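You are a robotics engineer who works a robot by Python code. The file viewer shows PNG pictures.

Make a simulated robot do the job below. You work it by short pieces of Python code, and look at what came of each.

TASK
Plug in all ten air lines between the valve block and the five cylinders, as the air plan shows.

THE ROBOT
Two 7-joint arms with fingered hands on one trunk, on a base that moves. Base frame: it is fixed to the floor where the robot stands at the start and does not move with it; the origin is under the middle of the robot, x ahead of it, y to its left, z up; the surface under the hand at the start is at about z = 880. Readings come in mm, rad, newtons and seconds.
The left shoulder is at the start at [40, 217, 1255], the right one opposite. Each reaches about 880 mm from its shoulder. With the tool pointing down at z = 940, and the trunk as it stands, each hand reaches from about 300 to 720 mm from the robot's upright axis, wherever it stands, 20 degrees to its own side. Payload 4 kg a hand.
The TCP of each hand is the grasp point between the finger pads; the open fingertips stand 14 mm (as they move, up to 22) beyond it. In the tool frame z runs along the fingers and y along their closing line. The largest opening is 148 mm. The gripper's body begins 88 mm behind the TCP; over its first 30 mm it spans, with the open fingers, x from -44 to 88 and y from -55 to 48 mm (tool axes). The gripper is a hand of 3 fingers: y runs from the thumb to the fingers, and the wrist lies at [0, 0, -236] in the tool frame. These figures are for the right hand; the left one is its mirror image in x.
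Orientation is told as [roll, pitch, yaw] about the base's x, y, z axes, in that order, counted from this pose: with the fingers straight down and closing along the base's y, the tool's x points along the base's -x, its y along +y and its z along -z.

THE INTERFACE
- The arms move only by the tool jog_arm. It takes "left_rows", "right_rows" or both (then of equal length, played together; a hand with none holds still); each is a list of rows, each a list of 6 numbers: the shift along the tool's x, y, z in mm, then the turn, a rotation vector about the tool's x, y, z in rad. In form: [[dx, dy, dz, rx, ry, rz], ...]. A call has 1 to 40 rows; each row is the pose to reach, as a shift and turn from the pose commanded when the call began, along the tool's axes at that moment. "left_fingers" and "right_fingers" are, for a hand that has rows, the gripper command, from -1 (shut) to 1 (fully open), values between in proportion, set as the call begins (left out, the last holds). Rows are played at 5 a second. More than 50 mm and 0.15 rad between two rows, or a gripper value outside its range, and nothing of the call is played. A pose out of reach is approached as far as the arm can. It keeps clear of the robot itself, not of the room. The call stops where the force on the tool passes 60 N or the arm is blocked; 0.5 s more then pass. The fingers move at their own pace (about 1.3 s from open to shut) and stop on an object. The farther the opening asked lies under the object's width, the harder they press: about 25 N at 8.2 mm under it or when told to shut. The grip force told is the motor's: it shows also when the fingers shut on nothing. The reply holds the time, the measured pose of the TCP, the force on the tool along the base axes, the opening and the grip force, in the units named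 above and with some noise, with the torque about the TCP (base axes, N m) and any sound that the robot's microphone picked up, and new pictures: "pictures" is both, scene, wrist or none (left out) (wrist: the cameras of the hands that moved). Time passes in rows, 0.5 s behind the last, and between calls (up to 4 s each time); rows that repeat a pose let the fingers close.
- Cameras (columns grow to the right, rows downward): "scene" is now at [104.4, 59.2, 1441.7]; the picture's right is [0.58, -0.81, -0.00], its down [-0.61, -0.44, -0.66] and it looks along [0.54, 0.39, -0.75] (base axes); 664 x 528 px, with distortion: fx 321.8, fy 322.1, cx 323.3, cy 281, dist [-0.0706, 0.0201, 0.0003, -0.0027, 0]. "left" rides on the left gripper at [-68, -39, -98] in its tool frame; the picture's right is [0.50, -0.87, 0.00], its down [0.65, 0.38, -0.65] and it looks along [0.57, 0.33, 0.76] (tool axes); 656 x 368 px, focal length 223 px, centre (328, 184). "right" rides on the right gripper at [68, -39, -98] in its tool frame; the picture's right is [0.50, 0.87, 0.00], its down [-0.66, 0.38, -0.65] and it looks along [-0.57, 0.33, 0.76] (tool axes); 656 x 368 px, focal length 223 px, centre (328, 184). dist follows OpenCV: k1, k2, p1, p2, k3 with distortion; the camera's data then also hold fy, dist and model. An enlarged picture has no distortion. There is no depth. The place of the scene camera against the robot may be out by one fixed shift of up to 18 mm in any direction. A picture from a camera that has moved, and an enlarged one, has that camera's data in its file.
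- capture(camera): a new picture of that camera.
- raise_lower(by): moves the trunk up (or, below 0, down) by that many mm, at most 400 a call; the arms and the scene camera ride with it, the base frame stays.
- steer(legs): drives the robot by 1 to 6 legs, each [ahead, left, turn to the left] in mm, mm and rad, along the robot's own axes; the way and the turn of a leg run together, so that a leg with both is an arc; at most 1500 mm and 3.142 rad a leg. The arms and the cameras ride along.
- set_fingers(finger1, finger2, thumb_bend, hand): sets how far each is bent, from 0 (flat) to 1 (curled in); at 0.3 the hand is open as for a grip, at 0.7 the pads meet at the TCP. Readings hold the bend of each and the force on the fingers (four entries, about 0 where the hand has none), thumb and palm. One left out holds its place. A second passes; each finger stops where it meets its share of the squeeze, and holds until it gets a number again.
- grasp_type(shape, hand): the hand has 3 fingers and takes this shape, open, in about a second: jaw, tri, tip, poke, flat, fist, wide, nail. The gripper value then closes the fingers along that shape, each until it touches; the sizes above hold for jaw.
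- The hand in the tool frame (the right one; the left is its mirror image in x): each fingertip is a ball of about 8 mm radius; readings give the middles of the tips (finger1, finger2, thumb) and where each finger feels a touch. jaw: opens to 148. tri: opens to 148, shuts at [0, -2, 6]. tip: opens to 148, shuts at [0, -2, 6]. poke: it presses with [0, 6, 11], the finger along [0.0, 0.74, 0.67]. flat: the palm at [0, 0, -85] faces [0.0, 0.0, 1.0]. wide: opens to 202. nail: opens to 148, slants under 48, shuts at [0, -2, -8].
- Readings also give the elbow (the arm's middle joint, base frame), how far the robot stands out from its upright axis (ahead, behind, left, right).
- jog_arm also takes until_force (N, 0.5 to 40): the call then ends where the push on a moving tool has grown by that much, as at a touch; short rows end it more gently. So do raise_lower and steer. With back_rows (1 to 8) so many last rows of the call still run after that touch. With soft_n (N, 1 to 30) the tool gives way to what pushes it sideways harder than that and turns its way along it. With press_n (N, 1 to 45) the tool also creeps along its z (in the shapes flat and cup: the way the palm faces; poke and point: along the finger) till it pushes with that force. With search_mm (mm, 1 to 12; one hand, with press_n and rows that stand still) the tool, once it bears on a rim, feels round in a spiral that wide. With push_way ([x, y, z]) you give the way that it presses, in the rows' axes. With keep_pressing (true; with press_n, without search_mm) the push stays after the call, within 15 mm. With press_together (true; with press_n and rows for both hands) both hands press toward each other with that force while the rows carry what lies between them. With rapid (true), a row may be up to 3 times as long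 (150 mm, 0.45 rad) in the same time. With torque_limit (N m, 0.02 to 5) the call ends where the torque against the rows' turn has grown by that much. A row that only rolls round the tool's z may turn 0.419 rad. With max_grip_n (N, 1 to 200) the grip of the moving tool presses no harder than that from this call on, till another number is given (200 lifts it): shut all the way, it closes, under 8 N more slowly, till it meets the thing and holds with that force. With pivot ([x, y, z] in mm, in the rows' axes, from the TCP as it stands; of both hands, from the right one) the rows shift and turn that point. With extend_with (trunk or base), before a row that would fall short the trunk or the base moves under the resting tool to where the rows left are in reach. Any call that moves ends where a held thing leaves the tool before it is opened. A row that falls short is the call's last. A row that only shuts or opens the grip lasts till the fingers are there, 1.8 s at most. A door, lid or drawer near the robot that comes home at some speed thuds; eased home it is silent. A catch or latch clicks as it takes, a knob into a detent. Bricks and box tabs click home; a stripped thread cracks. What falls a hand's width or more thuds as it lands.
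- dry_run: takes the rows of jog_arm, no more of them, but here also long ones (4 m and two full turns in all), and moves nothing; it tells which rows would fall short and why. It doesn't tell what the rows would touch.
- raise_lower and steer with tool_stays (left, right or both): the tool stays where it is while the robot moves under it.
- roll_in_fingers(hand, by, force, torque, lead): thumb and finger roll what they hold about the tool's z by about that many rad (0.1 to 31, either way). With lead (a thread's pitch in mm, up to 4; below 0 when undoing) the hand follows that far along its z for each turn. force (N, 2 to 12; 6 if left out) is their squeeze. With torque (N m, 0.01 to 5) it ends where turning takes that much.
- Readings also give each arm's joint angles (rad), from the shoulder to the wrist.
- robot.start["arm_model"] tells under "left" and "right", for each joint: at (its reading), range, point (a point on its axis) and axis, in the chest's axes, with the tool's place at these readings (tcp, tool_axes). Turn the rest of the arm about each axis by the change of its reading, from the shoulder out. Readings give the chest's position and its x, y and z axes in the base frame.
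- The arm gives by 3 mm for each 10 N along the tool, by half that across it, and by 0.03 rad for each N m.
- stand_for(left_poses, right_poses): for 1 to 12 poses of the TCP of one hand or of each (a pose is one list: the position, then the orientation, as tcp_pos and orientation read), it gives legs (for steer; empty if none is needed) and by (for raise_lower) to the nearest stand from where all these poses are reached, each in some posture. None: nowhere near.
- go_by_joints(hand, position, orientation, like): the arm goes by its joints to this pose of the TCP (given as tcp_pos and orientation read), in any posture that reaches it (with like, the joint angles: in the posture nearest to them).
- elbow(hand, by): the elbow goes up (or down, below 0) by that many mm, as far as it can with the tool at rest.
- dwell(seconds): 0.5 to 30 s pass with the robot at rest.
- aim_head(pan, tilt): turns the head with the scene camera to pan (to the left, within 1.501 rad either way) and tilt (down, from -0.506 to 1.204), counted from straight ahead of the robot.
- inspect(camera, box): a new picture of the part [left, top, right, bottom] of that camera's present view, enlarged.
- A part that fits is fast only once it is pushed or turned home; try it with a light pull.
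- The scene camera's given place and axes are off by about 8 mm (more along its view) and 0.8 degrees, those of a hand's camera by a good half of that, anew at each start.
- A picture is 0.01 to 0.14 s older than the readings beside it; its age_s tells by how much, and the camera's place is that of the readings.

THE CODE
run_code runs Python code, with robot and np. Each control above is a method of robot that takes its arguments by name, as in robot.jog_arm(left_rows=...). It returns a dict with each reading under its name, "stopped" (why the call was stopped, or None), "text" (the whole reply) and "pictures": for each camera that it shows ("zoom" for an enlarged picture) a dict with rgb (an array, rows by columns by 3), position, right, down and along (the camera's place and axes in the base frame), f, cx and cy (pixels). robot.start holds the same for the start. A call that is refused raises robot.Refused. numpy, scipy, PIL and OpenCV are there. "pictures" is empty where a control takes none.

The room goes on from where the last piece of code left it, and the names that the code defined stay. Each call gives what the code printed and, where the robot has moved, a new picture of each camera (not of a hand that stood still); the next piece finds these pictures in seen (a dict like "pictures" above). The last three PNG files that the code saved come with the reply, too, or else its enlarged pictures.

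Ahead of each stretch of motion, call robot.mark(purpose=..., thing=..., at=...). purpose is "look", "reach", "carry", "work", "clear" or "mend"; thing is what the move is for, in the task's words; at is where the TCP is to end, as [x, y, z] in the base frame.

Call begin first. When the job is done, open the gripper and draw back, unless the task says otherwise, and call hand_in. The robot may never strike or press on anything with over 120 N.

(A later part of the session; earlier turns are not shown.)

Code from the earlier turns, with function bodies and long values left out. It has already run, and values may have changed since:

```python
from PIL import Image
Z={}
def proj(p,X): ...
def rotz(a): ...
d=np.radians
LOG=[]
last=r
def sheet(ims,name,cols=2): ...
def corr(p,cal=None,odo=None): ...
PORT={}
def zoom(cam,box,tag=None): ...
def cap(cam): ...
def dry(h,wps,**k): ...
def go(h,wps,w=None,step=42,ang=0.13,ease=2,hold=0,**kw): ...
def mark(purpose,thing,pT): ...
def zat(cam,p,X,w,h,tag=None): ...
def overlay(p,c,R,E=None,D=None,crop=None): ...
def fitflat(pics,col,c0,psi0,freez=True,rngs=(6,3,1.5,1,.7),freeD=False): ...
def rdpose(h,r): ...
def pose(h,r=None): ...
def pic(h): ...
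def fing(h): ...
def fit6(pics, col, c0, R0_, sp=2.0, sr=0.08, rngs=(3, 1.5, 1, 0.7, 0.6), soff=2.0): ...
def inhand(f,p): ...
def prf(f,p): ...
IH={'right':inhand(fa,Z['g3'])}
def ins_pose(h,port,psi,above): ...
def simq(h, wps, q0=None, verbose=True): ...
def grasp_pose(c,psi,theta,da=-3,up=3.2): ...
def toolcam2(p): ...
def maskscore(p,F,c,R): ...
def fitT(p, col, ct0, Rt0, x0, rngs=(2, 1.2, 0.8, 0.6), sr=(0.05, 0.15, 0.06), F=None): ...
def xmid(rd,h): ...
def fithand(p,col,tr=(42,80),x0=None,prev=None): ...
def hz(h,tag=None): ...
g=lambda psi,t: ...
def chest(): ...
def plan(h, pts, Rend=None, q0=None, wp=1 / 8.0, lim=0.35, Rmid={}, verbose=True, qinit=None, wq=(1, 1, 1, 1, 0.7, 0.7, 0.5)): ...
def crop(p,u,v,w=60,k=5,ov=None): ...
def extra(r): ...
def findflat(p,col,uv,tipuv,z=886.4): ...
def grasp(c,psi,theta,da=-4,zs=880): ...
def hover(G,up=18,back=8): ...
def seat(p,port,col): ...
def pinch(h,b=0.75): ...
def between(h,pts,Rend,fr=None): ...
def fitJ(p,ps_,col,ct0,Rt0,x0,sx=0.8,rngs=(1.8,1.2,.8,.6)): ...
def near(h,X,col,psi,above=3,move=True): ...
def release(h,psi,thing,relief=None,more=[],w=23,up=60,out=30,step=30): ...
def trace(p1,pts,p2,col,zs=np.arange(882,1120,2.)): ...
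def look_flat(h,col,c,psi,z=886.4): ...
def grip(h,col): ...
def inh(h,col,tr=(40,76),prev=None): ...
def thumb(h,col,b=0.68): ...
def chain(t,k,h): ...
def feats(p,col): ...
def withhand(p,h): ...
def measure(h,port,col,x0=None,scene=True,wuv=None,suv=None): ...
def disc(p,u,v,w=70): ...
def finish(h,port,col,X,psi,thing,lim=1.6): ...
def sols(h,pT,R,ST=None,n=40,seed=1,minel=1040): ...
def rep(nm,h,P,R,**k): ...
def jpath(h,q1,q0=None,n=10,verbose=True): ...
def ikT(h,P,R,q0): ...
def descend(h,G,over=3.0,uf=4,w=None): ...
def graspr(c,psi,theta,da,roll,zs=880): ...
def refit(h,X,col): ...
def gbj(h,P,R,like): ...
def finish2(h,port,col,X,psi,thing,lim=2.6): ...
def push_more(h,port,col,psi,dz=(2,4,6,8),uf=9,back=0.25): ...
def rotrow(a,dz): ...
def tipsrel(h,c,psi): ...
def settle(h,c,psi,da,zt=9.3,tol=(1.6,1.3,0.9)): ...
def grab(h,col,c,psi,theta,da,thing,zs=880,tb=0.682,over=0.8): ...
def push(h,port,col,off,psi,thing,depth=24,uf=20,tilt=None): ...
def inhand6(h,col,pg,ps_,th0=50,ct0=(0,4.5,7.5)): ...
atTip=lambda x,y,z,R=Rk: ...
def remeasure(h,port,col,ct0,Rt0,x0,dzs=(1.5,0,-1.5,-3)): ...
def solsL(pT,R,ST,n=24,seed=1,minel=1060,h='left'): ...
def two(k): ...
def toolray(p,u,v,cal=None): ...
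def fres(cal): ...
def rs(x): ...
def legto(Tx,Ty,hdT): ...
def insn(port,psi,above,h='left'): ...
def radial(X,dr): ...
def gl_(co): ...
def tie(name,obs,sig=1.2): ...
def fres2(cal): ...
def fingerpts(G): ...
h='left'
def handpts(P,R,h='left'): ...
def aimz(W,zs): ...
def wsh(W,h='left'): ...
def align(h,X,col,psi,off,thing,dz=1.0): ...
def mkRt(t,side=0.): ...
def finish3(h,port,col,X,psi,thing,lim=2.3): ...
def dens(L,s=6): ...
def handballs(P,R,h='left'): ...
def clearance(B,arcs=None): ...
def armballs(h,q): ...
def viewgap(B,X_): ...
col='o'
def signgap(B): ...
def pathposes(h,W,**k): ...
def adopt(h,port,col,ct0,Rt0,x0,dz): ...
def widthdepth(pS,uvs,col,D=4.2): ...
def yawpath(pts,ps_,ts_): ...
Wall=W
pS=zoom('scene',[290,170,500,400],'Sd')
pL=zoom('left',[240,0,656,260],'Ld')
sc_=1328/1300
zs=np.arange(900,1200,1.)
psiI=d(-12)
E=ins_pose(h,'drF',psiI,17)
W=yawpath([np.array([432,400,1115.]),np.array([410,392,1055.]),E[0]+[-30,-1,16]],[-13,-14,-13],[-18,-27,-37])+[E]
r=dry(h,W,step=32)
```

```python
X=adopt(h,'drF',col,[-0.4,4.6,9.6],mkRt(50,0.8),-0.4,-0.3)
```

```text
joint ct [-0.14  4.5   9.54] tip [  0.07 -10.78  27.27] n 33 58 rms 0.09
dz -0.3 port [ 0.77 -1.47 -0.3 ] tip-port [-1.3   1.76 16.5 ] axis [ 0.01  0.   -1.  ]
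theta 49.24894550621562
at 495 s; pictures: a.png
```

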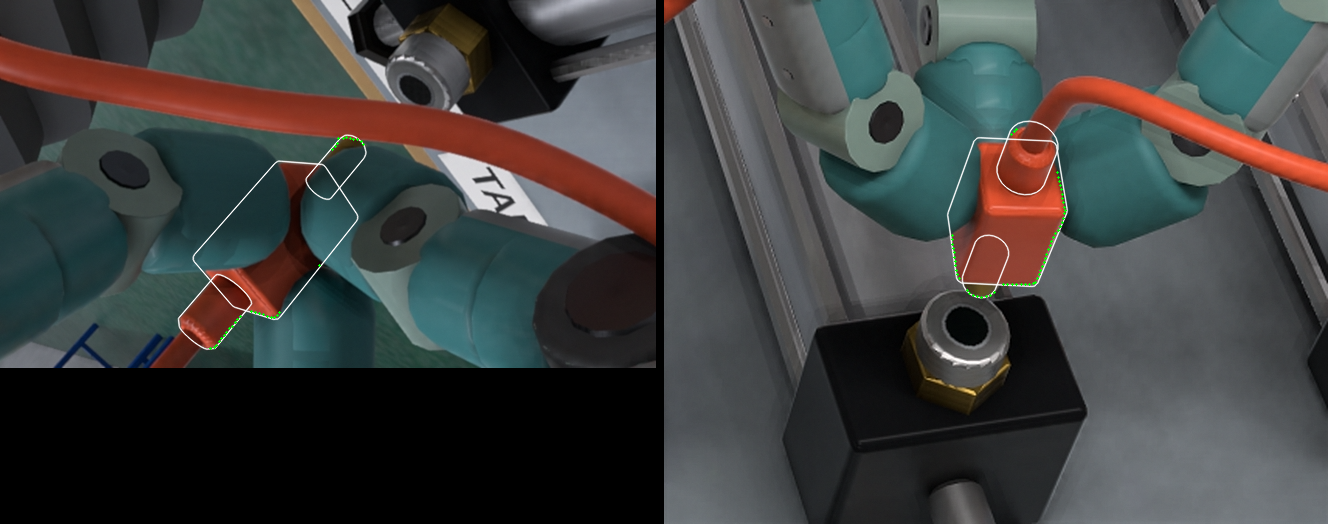

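```python
mark('carry','last orange air line to the drill feed front port',ins_pose(h,X,psiI,3)[0])
off,f=near(h,X,col,psiI);Image.open('a.png').save('near.png');off2,f2=refit(h,X,col)
P,R=pose(h);off0=P+R@(IH[h][0]+23.4*IH[h][1][:,0])-X;print('from the held pose',off0)
if np.linalg.norm(off2-off0)<1.0 and np.linalg.norm(off0[:2])<2.3 and 1<off0[2]<5.5:
    r=push(h,'drF',col,(off0+off2)/2,psiI,'last orange air line into the drill feed front port')
```

```text
stop None t 496.1 p [459.22 395.25 974.69] z [-0.64  0.14 -0.76] F [-0.83 -0.82 -0.4 ] w 3.0 12.9 q [ 1.07  0.69 -1.09  1.59  2.65 -2.16 -0.78] el [ 612.  644. 1129.] ch 1260.9 {}
tips [[-11.6, 2.1, 1.7], [11.4, 3.9, 1.8], [0.2, -9.6, 5.6]] bend [0.7, 0.7, 0.68] ff [11.7, 11.8, 0.0, 0.1, 1.3, 0.0] touch [[-7.4, 2.8, 2.2], [6.2, 3.5, 1.1], [0.3, -5.1, 10.2]]
tip-port [ 0.1  -0.08  2.62] axis [-0.01 -0.02 -1.  ] n 17 shift in hand [ 0.   -0.48 -0.54]
joint ct [-0.43  4.48  9.43] tip [ -0.34 -10.77  27.18] n 24 59 rms 0.09
tip-port [-0.33  0.93  2.6 ] axis [-0.    0.01 -1.  ]
from the held pose [-0.47  0.53  2.52]
stop None t 498.9 p [459.99 393.38 956.69] z [-0.48  0.1  -0.87] F [ 1.5   1.78 17.2 ] w 6.7 15.0 q [ 1.03  0.68 -1.07  1.73  2.43 -2.13 -0.71] el [ 607.  650. 1122.] ch 1264.4 {'heard': 'snap'}
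tips [[-12.5, 4.3, 2.2], [9.5, 5.0, 1.6], [0.1, -12.0, 5.8]] bend [0.69, 0.7, 0.68] ff [17.0, 13.6, 0.0, 0.1, 0.1, 0.0] touch [[-8.9, 4.3, 2.8], [4.8, 5.1, 1.8], None]
tilt 12 went [  0.78  -1.87 -18.  ] heard snap
drF gap -0.5 xy [-0.05 -0.06] n 23
at 499 s; pictures: scene, left, near.png, a.png
```

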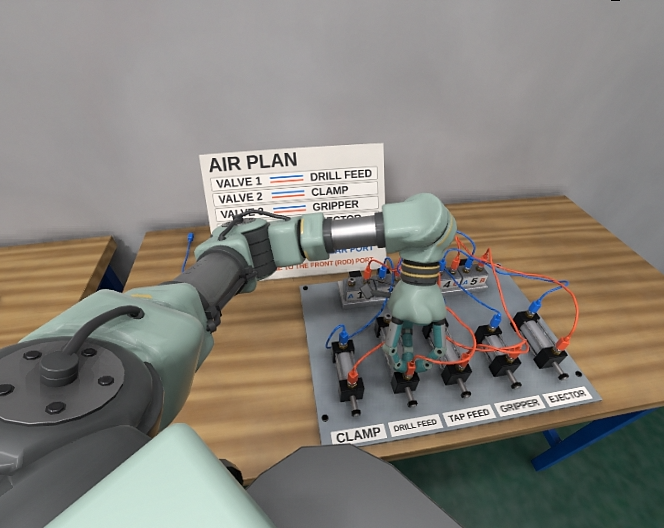

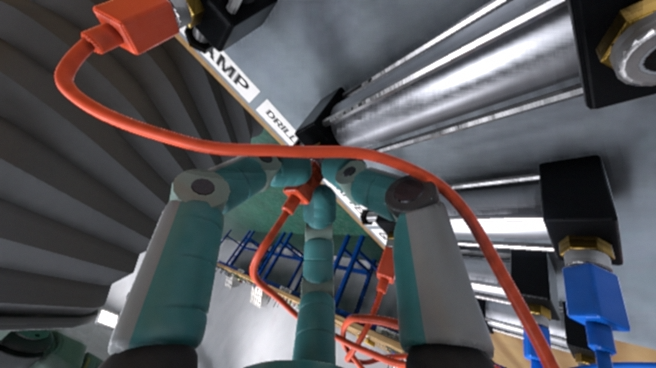

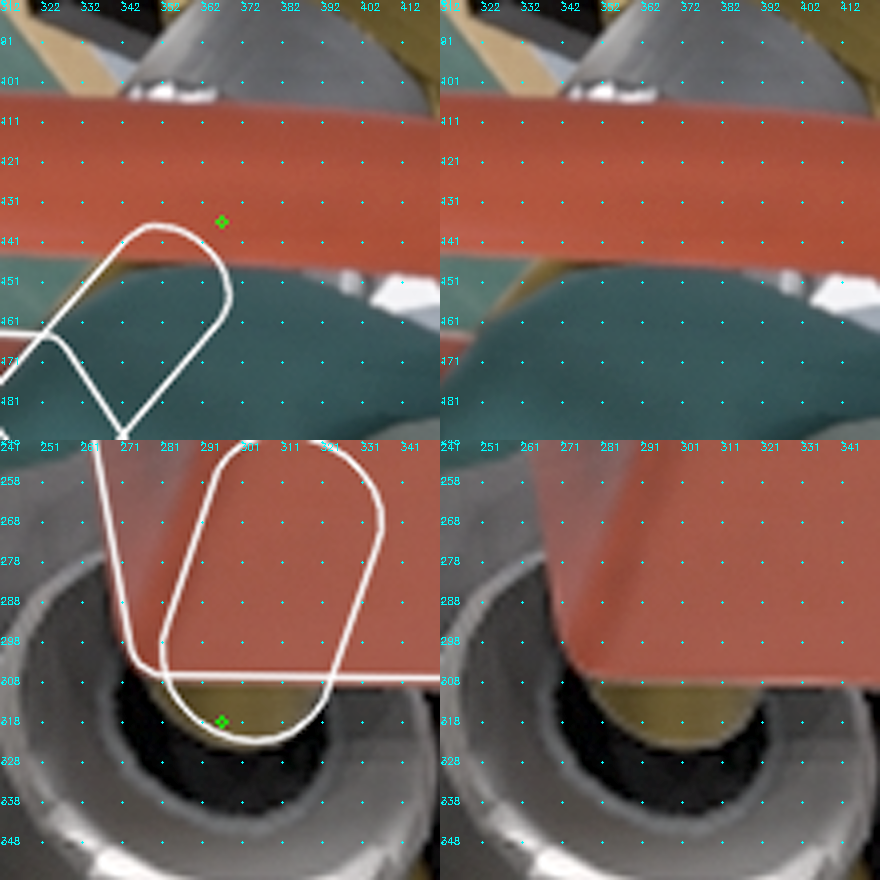

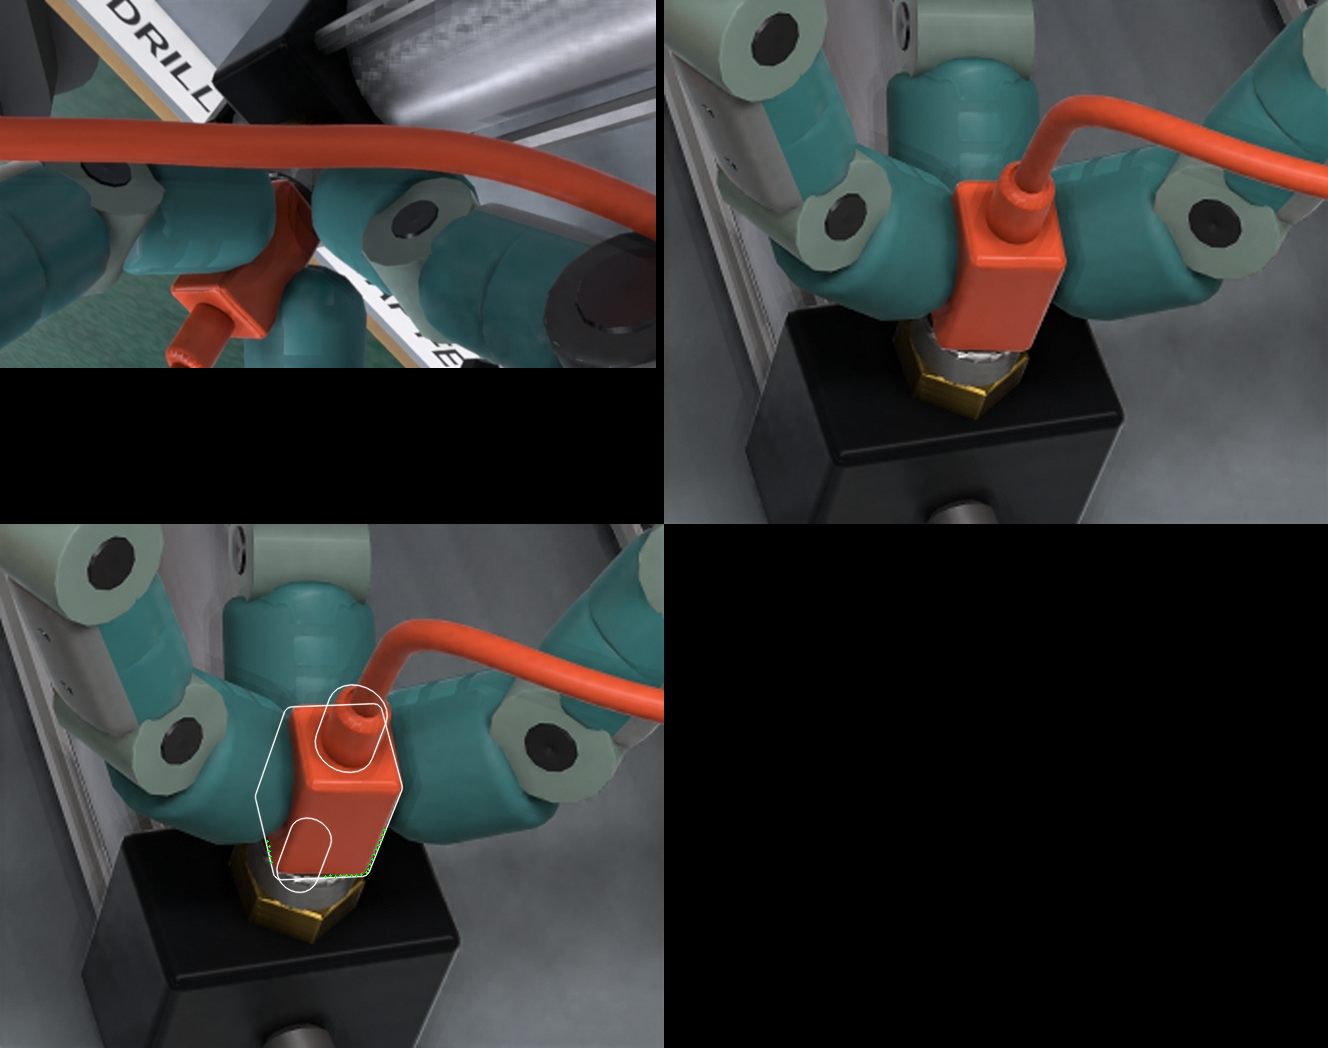

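```python
P,R=pose(h);hv=rotz(psiI)[:,0];more=[(P+[22,22,180],g(2,-12))]
r=dry(h,[(P+hv*5+[0,0,14],R),(P+hv*12+[0,0,60],R)]+more,step=30)
if 'every row' in r['text']:
    r=release(h,psiI,'last orange air line at the drill feed front port',up=60,out=12,w=25,more=more)
    im=seat(zat('scene',cap('scene'),PORT['drF']+[0,0,15],50,40),'drF','o');Image.fromarray(im).save('b.png')
    pS=zoom('scene',[290,170,500,400],'Sd');Image.fromarray(np.asarray(pS['rgb'],np.uint8)).resize((1328,1048)).save('a.png')
```

```text
9 every row is in reach
left fingertips at the last pose, as now bent (base frame): [[351.0, 535.0, 1129.0], [358.0, 513.0, 1130.0], [370.0, 527.0, 1121.0]]
stop None t 501.5 p [ 479.09  414.03 1141.19] z [-0.2   0.   -0.98] F [-0.56 -0.16 -1.4 ] w 24.4 0.0 q [ 1.62  0.8  -1.26  1.99  2.69 -2.19 -0.16] el [ 641.  656. 1288.] ch 1264.0 {}
heard None
drF gap -0.3 xy [-0.08 -0.18] n 83
at 502 s; pictures: scene, left, b.png, a.png
```

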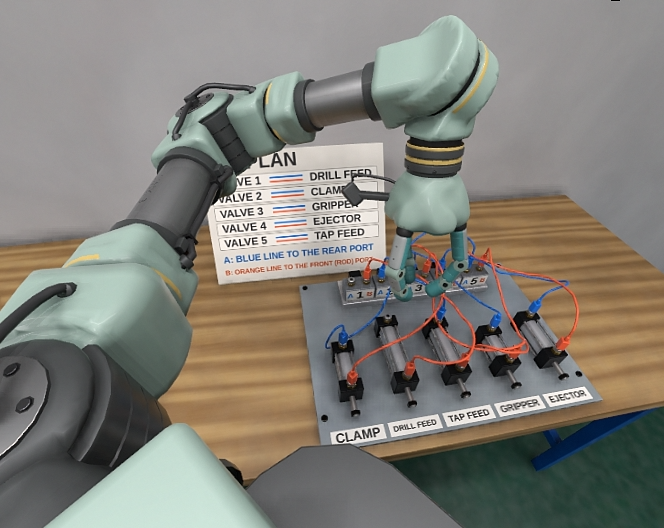

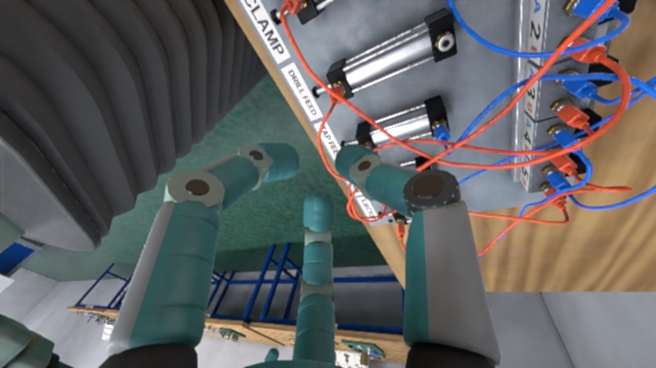

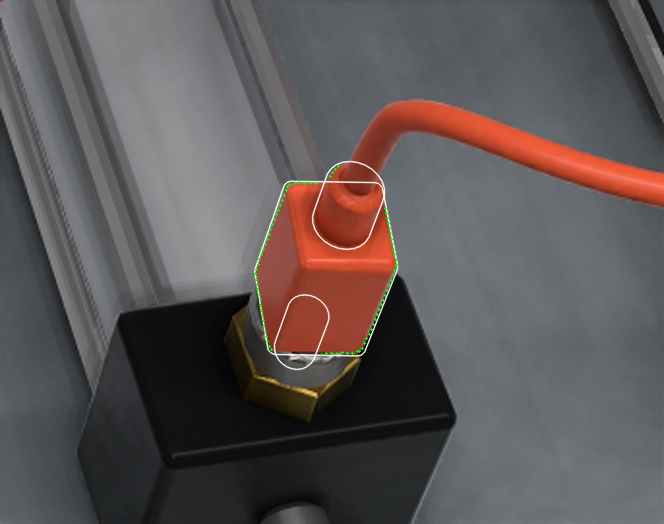

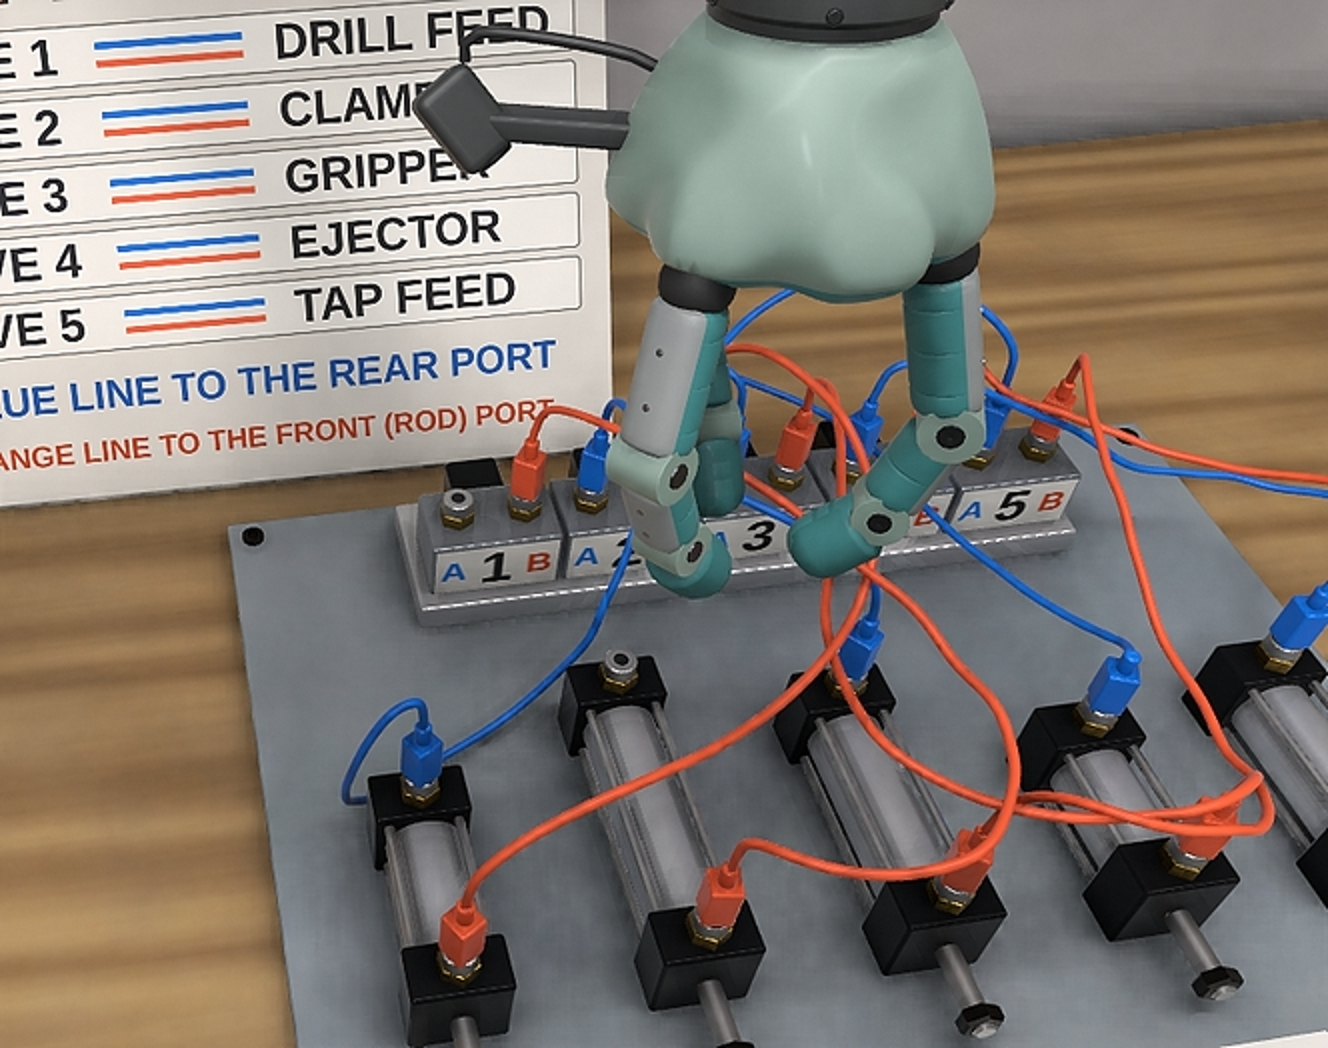

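```python
col='b';f=fitflat([Z['lf']],'b',np.array([512,854.5,886.4]),d(179.6),freez=False,rngs=(6,3,1.2,.8));print(f['c'],np.degrees(f['psi']),f['rms'],f['n'])
pL=zoom('left',[400,0,656,180],'Ld');zs=np.arange(900,1200,1.)
print('drO');trace(pS,[(x_*sc_/2,y_/2) for x_,y_ in[(575,412),(755,482),(790,503),(880,580),(930,625)]],pL,'o',zs)
print('clB');trace(pS,[(x_*sc_/2,y_/2) for x_,y_ in[(540,688),(590,640),(612,585),(628,545)]],pL,'b',zs)
c=np.array([512.1,854.5,886.4]);psi=d(179.6)
G=grasp(c,psi,d(48),da=-4.5);H=hover(G,25,8)
pts=[np.array([545,520,1135.]),np.array([575,660,1070.]),np.array([555,790,985.]),H[0]+[8,-8,22]]
W=yawpath(pts,[40,100,155,176],[-2,18,40,47])+[H];dry(h,W+[G]);simq(h,W+[G]);wsh(W)
```

```text
[511.79 853.93 886.38] 179.86106679314412 0.28589357374409996 [151]
drO
(293.6923076923077, 206.0) [array([ 652.,  399., 1024.]), array([ 519.,  454., 1151.])]
(385.6307692307692, 241.0) [array([ 574.,  350., 1049.]), array([ 554.,  362., 1070.]), array([ 535.,  374., 1091.])]
(403.5076923076923, 251.5) [array([ 564.,  338., 1045.]), array([ 545.,  351., 1066.])]
(449.4769230769231, 290.0) [array([583., 267., 964.]), array([ 544.,  299., 1014.]), array([ 528.,  313., 1034.])]
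(475.0153846153846, 312.5) [array([595., 218., 907.]), array([547., 263., 974.])]
clB
(275.81538461538463, 344.0) [array([590., 420., 908.])]
(301.3538461538461, 320.0) [array([598., 396., 928.])]
(312.59076923076924, 292.5) [array([604., 388., 960.])]
(320.76307692307694, 272.5) [array([613., 379., 975.])]
28 every row is in reach
left fingertips at the last pose, as now bent (base frame): [[292.0, 942.0, 887.0], [283.0, 976.0, 887.0], [268.0, 954.0, 909.0]]
True [ 1.62  0.82 -1.27  1.99  2.68 -2.19 -0.15] [ 640.  664. 1288.]
True [ 1.64  0.87 -1.29  2.02  2.67 -2.18 -0.09] [ 642.  683. 1291.]
True [ 1.66  0.94 -1.31  2.07  2.66 -2.17 -0.  ] [ 644.  709. 1295.]
True [ 1.69  1.01 -1.34  2.11  2.64 -2.17  0.09] [ 644.  734. 1299.]
True [ 1.72  1.07 -1.37  2.15  2.63 -2.17  0.19] [ 642.  757. 1302.]
True [ 1.75  1.12 -1.41  2.19  2.62 -2.18  0.3 ] [ 640.  777. 1304.]
True [ 1.79  1.16 -1.46  2.21  2.63 -2.2   0.42] [ 637.  791. 1307.]
True [ 1.83  1.19 -1.51  2.23  2.65 -2.23  0.54] [ 635.  802. 1309.]
True [ 1.85  1.22 -1.57  2.24  2.66 -2.26  0.65] [ 632.  812. 1309.]
True [ 1.87  1.24 -1.62  2.25  2.66 -2.28  0.77] [ 630.  822. 1308.]
True [ 1.89  1.27 -1.67  2.25  2.67 -2.3   0.88] [ 627.  831. 1306.]
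True [ 1.9   1.3  -1.72  2.26  2.67 -2.32  0.99] [ 625.  840. 1303.]
True [ 1.91  1.32 -1.77  2.26  2.67 -2.34  1.1 ] [ 622.  849. 1299.]
True [ 1.91  1.35 -1.82  2.26  2.67 -2.36  1.2 ] [ 619.  858. 1295.]
True [ 1.91  1.38 -1.86  2.25  2.67 -2.37  1.3 ] [ 615.  868. 1290.]
True [ 1.91  1.42 -1.89  2.21  2.7  -2.38  1.36] [ 611.  879. 1284.]
True [ 1.89  1.45 -1.93  2.18  2.71 -2.38  1.41] [ 606.  891. 1278.]
True [ 1.88  1.49 -1.95  2.14  2.73 -2.38  1.45] [ 600.  902. 1272.]
True [ 1.85  1.53 -1.98  2.1   2.73 -2.37  1.49] [ 593.  914. 1266.]
True [ 1.83  1.57 -2.    2.05  2.73 -2.35  1.52] [ 585.  926. 1261.]
True [ 1.81  1.61 -2.03  2.01  2.73 -2.33  1.53] [ 577.  938. 1256.]
True [ 1.78  1.65 -2.06  1.96  2.73 -2.3   1.54] [ 568.  949. 1252.]
True [ 1.76  1.69 -2.09  1.9   2.73 -2.27  1.54] [ 558.  962. 1248.]
True [ 1.75  1.75 -2.11  1.84  2.74 -2.24  1.52] [ 544.  978. 1244.]
True [ 1.74  1.8  -2.15  1.79  2.74 -2.21  1.48] [ 529.  992. 1240.]
True [ 1.75  1.85 -2.25  1.72  2.72 -2.12  1.41] [ 516. 1003. 1234.]
True [ 1.8   1.85 -2.38  1.69  2.66 -2.01  1.32] [ 516. 1002. 1226.]
True [ 1.84  1.84 -2.46  1.68  2.62 -1.95  1.28] [ 519.  999. 1223.]
[ 545.  520. 1135.] [-0.03 -0.02 -1.  ] wr-sh 350.0
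[ 575.  660. 1070.] [-0.05  0.3  -0.95] wr-sh 334.0
[555. 790. 985.] [-0.58  0.27 -0.77] wr-sh 420.0
[532. 846. 948.] [-0.73  0.05 -0.68] wr-sh 462.0
[524. 854. 926.] [-0.74  0.01 -0.67] wr-sh 471.0
at 502 s; pictures: scene, 1351_zoom.png
```

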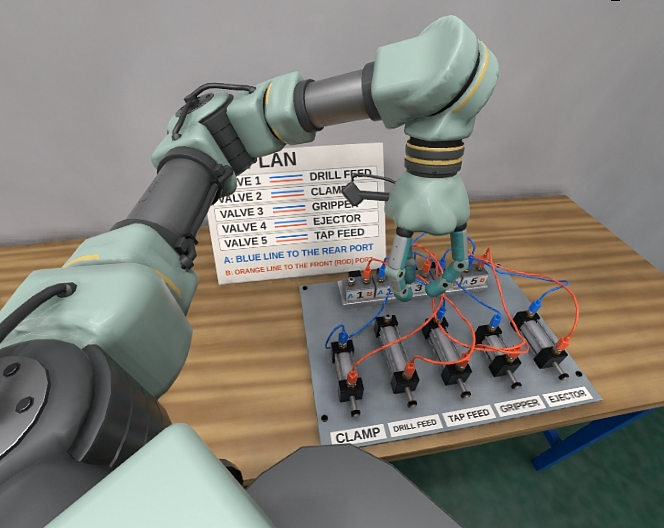

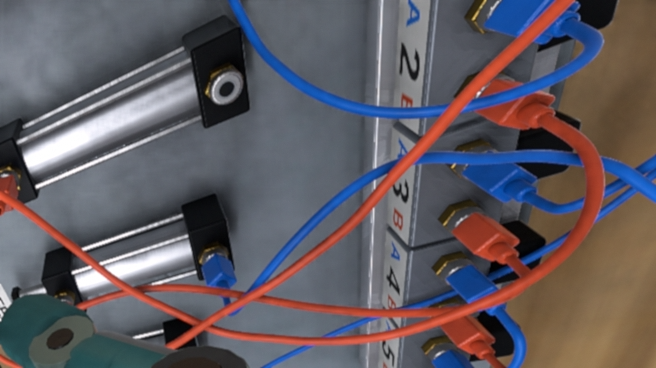

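```python
mark('reach','last blue air line, near plug',G[0]);go(h,W,hold=1);fing(h)
f=look_flat(h,col,c,psi)
```

```text
stop None t 507.9 p [524.66 854.6  923.28] z [-0.74  0.   -0.67] F [ 0.27 -0.17  0.8 ] w 24.4 0.1 q [ 1.61  1.83 -2.21  1.7   2.68 -1.97  1.28] el [ 520. 1002. 1239.] ch 1262.1 {}
tips [[-18.0, 10.0, 5.0], [17.7, 9.9, 6.8], [0.4, -20.5, 5.5]] bend [0.63, 0.63, 0.63] ff [0.0, 0.1, 0.1, 0.0, 0.1, 0.0] touch None
plug [511.1 854.2 886.4] psi 178.9 rms 0.13 [98] moved [-1.  -0.3]
at 508 s; pictures: scene, left, a.png
```

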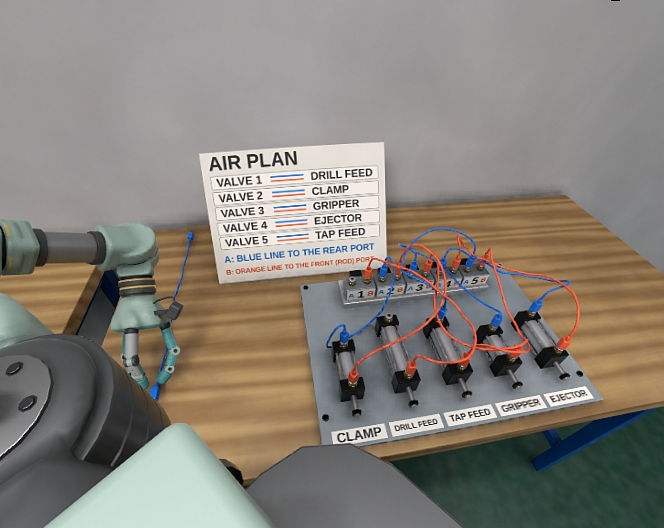

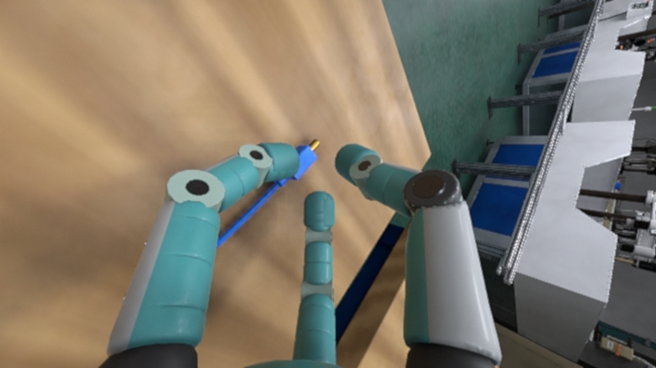

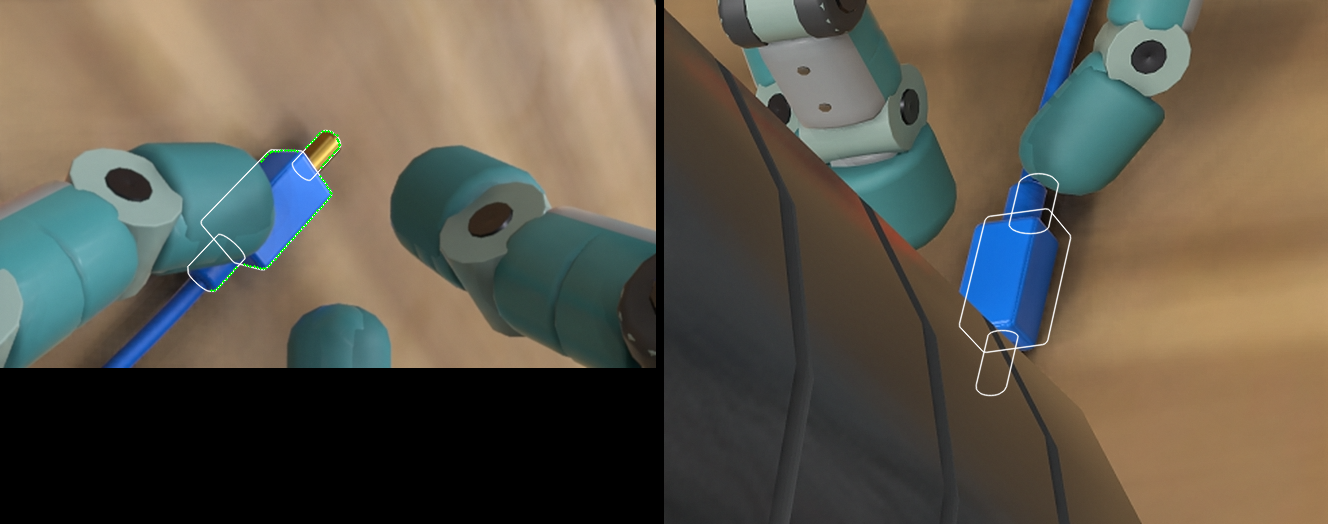

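```python
c=0.85*f['c']+0.15*c;psi=d(179.2)
f=grab(h,col,c,psi,d(48),-4.3,'last blue air line, near plug',over=0.5)
```

```text
stop None t 509.7 p [516.03 853.68 900.14] z [-0.74  0.01 -0.67] F [0.32 0.85 0.2 ] w 24.4 0.1 q [ 1.53  1.77 -2.29  1.69  2.62 -1.77  1.13] el [ 533.  988. 1250.] ch 1267.8 {}
tips [[-18.0, 10.0, 5.0], [17.7, 9.9, 6.8], [0.4, -20.5, 5.5]] bend [0.63, 0.63, 0.63] ff [0.1, 0.1, 0.0, 0.0, 0.0, 0.0] touch None
off [ 1.05 -0.5  -1.07]
tips [[-7.2, 18.2, 8.6], [-7.2, -17.2, 8.5]]
stop None t 510.6 p [516.14 853.67 900.14] z [-0.74  0.01 -0.67] F [ 0.84 -1.15  0.7 ] w 8.9 11.3 q [ 1.53  1.77 -2.29  1.69  2.62 -1.77  1.13] el [ 533.  988. 1250.] ch 1267.8 {}
tips [[-10.0, 0.4, 1.5], [12.0, 3.2, 3.6], [0.4, -20.5, 5.5]] bend [0.71, 0.69, 0.63] ff [11.2, 11.1, 0.0, 0.1, 0.1, 0.0] touch [[-5.5, 2.6, 7.2], [8.4, 3.5, 6.7], None]
ct [ 0.73 -0.37  7.7 ] theta 46.7 side 3.1 roll -1.6 tip [  2.   -16.39  24.72] | pinch a,u [-5.22  1.93] thumb [12.15 16.19] | bias -0.13 rms 0.14 n 57 sdrot [2.17 1.52 0.94]
at 511 s; pictures: scene, left, a.png
```

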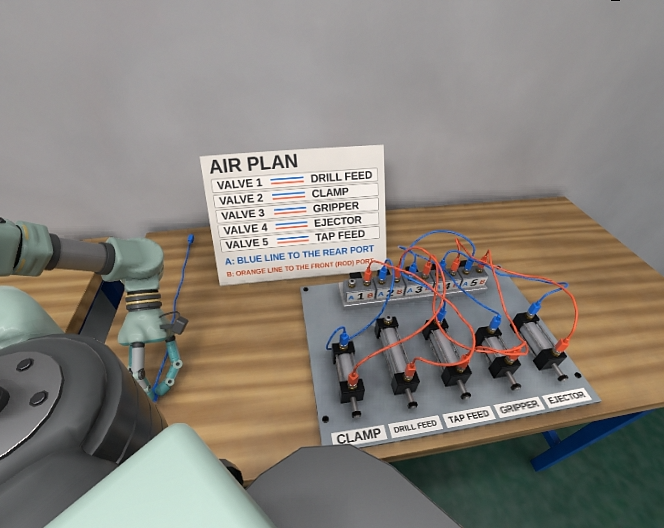

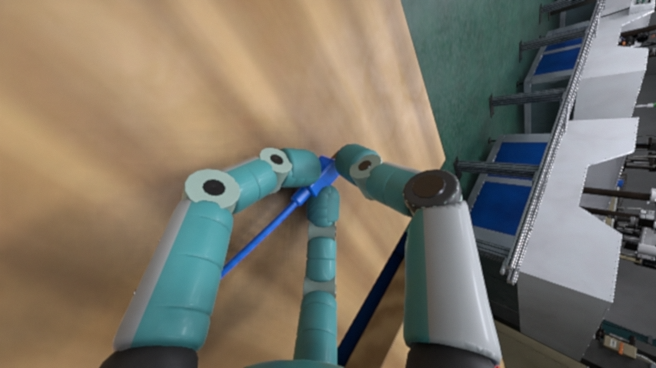

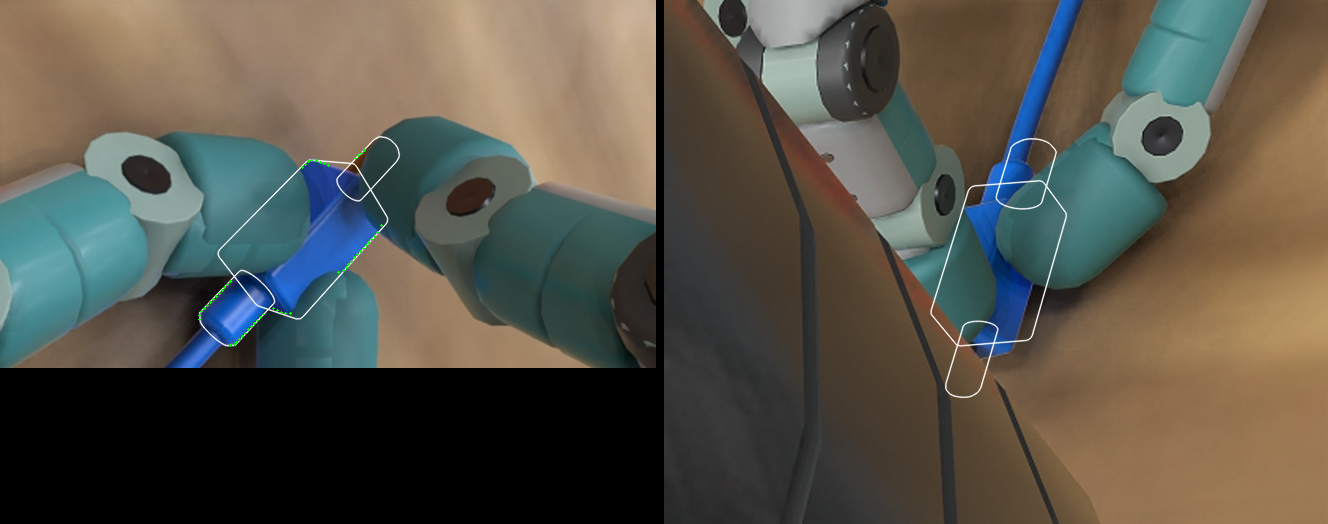

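```python
a_=zoom('left',[285,145,365,215],'t1');b_=zat('scene',cap('scene'),[512,854,892],44,36,'t2');sheet([a_,b_],'a.png')
prev_=[p_ for t_,p_ in LOG if t_=='gh' and p_['cam']=='left'];sheet([prev_[-1],prev_[4],prev_[0],prev_[-3]],'b.png')
print(last['left_fingertips'],last['left_touch'],last['left_bend'])
```

```text
[[-10.0, 0.4, 1.5], [12.0, 3.2, 3.6], [0.4, -20.5, 5.5]] [[-5.5, 2.6, 7.2], [8.4, 3.5, 6.7], None] [0.71, 0.69, 0.63]
at 511 s; pictures: a.png, b.png
```

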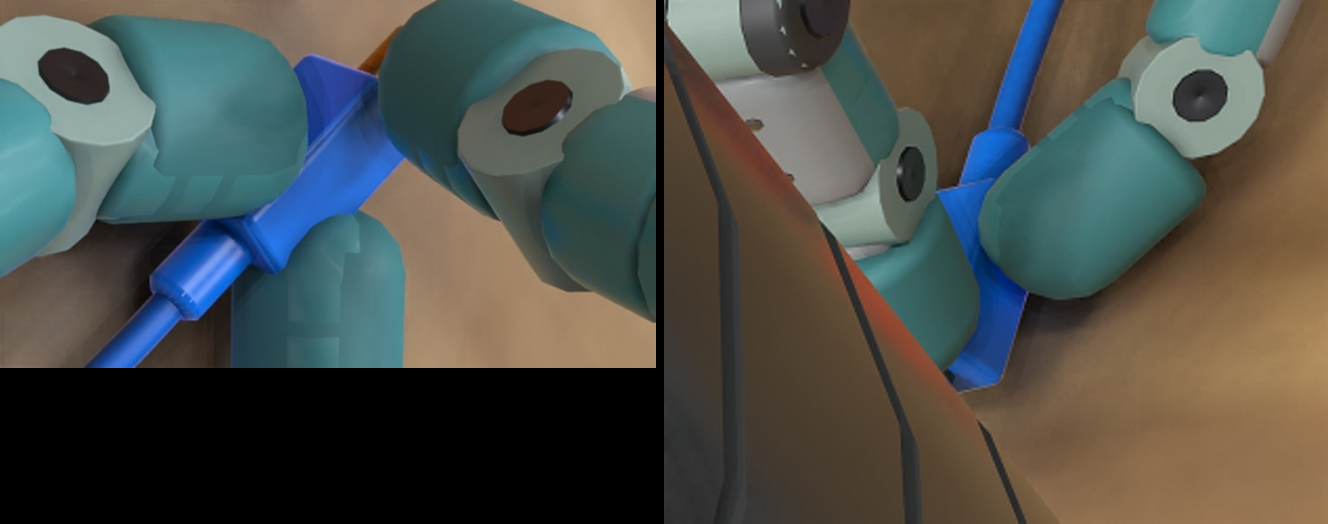

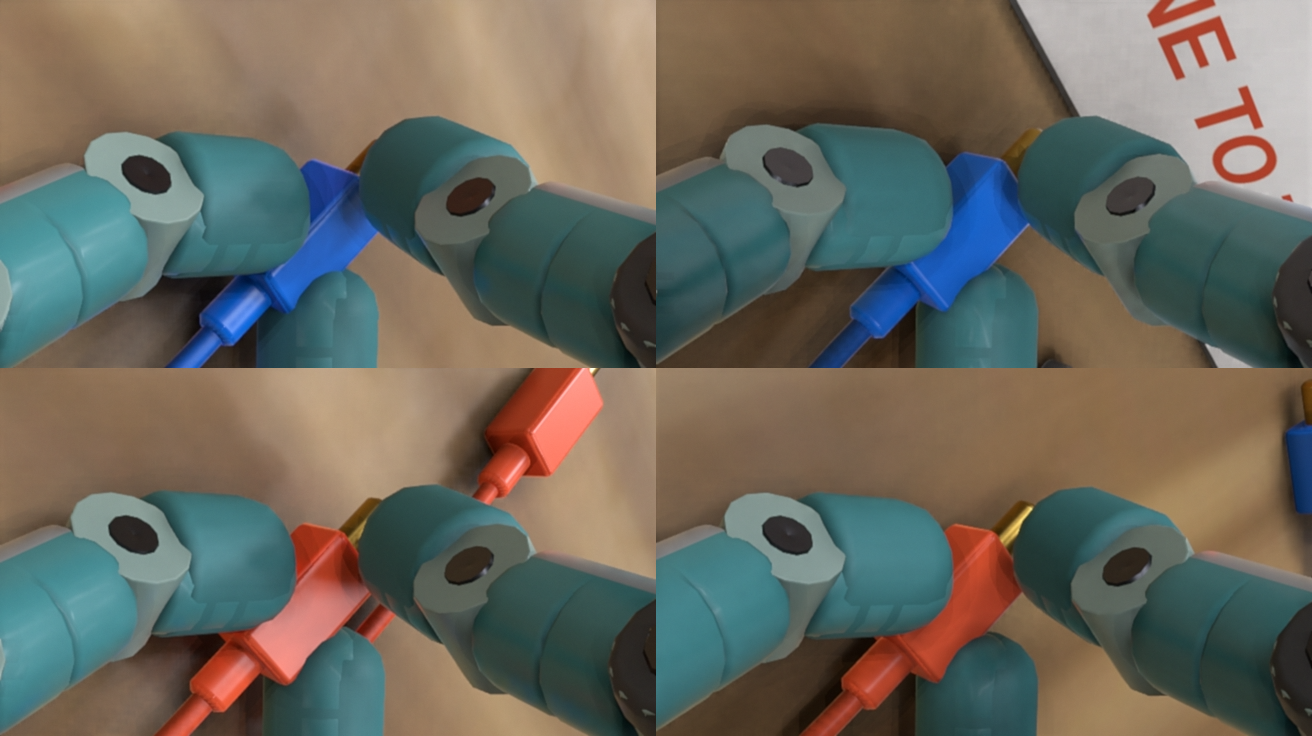

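```python
ps_=withhand(dict(Z['t2']),h)
# shift the scene picture by the offset seen on this plug at the hover
fS=fitflat([Z['lfs']],'b',c+[-1,1.5,0],psi,freez=False,rngs=(3,2,1.2,.8));print(fS['c']-c,fS['n'])
sh=proj(corr(ps_),fS['c'])[0]-proj(corr(ps_),c)[0];ps_['cx']+=sh[0];ps_['cy']+=sh[1]
P,R=pose(h);ims=[]
for ct0,th0 in(((0.7,0,8),46),((2,2.5,10),44)):
    f=fit6([Z['t1'],ps_],col,P+R@np.array(ct0,float),R@mkRt(th0,2),sp=3,sr=0.2,rngs=(3,2,1.2,.8,.6),soff=0.4)
    ct=R.T@(f['c']-P);Rt=R.T@f['R'];tp=np.array(last[h+'_fingertips'])
    print('c',f['c'],'ct',ct,'axis',f['R'][:,0],'up',f['R'][:,2],'tips',[(Rt.T@(t_-ct)).round(1) for t_ in tp],f['n'],f['rms'])
    ims+=[overlay(Z['t1'],f['c'],f['R'],f['Es'][0]),overlay(ps_,f['cs'][1],f['R'],f['Es'][1])]
sheet(ims,'a.png')
```

```text
[-1.49  2.1  -0.  ] [90]
c [509.36 856.41 892.38] ct [ 2.68  1.2  10.25] axis [-0.99 -0.    0.14] up [ 0.14 -0.03  0.99] tips [array([-4.8, 12.6,  7.6]), array([-6. , -9.3,  3.6]), array([13.7,  1.6, 17.6])] [62, 45] 0.16443888680534732
c [509.32 856.47 892.28] ct [ 2.74  1.25 10.35] axis [-0.99 -0.    0.14] up [ 0.14 -0.02  0.99] tips [array([-4.9, 12.7,  7.6]), array([-6. , -9.2,  3.7]), array([13.5,  1.8, 17.8])] [61, 46] 0.16183210688660357
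at 511 s; pictures: a.png
```

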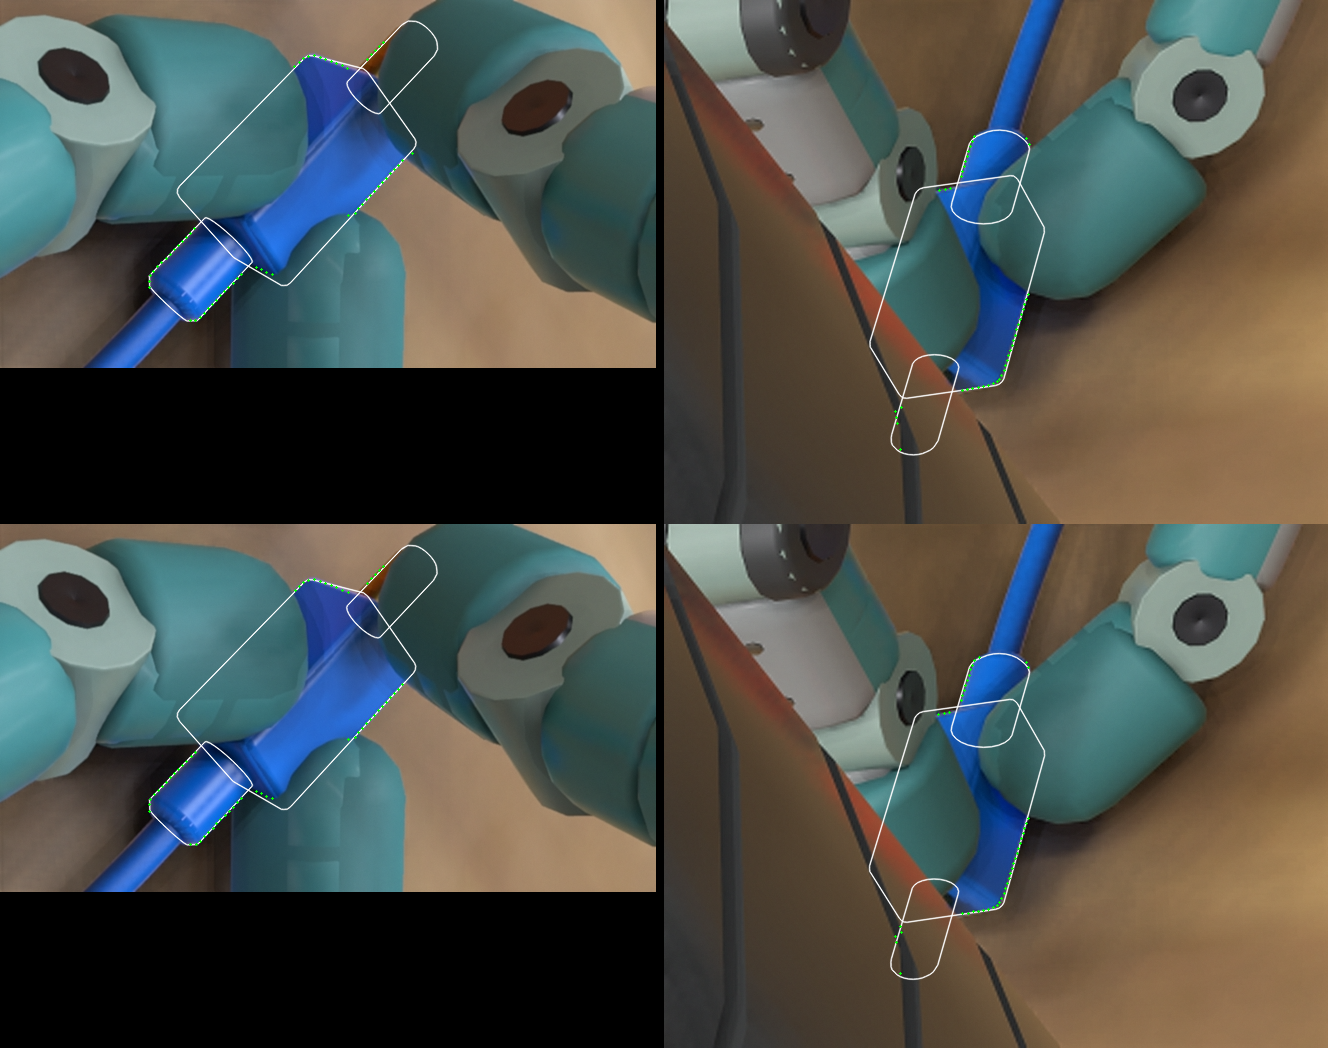

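```python
f=thumb(h,col,0.686)
```

```text
stop None t 511.5 p [516.03 853.68 900.15] z [-0.74  0.01 -0.67] F [-0.09  0.44 -0.6 ] w 1.7 13.1 q [ 1.53  1.77 -2.29  1.69  2.62 -1.77  1.13] el [ 533.  988. 1250.] ch 1267.8 {}
tips [[-8.6, 3.2, 2.5], [12.9, 4.4, 2.5], [0.8, -9.3, 6.3]] bend [0.71, 0.68, 0.69] ff [11.6, 11.8, 0.0, 0.0, 3.1, 0.1] touch [[-3.9, 3.2, 7.1], [9.1, 5.6, 8.4], [-1.6, -5.9, 11.0]]
ct [ 1.88  7.73 12.4 ] theta 64.5 side -3.6 roll 2.8 tip [ 0.39 -2.33 33.48] | pinch a,u [-7.25  7.79] thumb [ 1.89 17.93] | bias -0.16 rms 0.16 n 31 sdrot [3.32 3.   2.38]
at 512 s; pictures: scene, left, a.png
```

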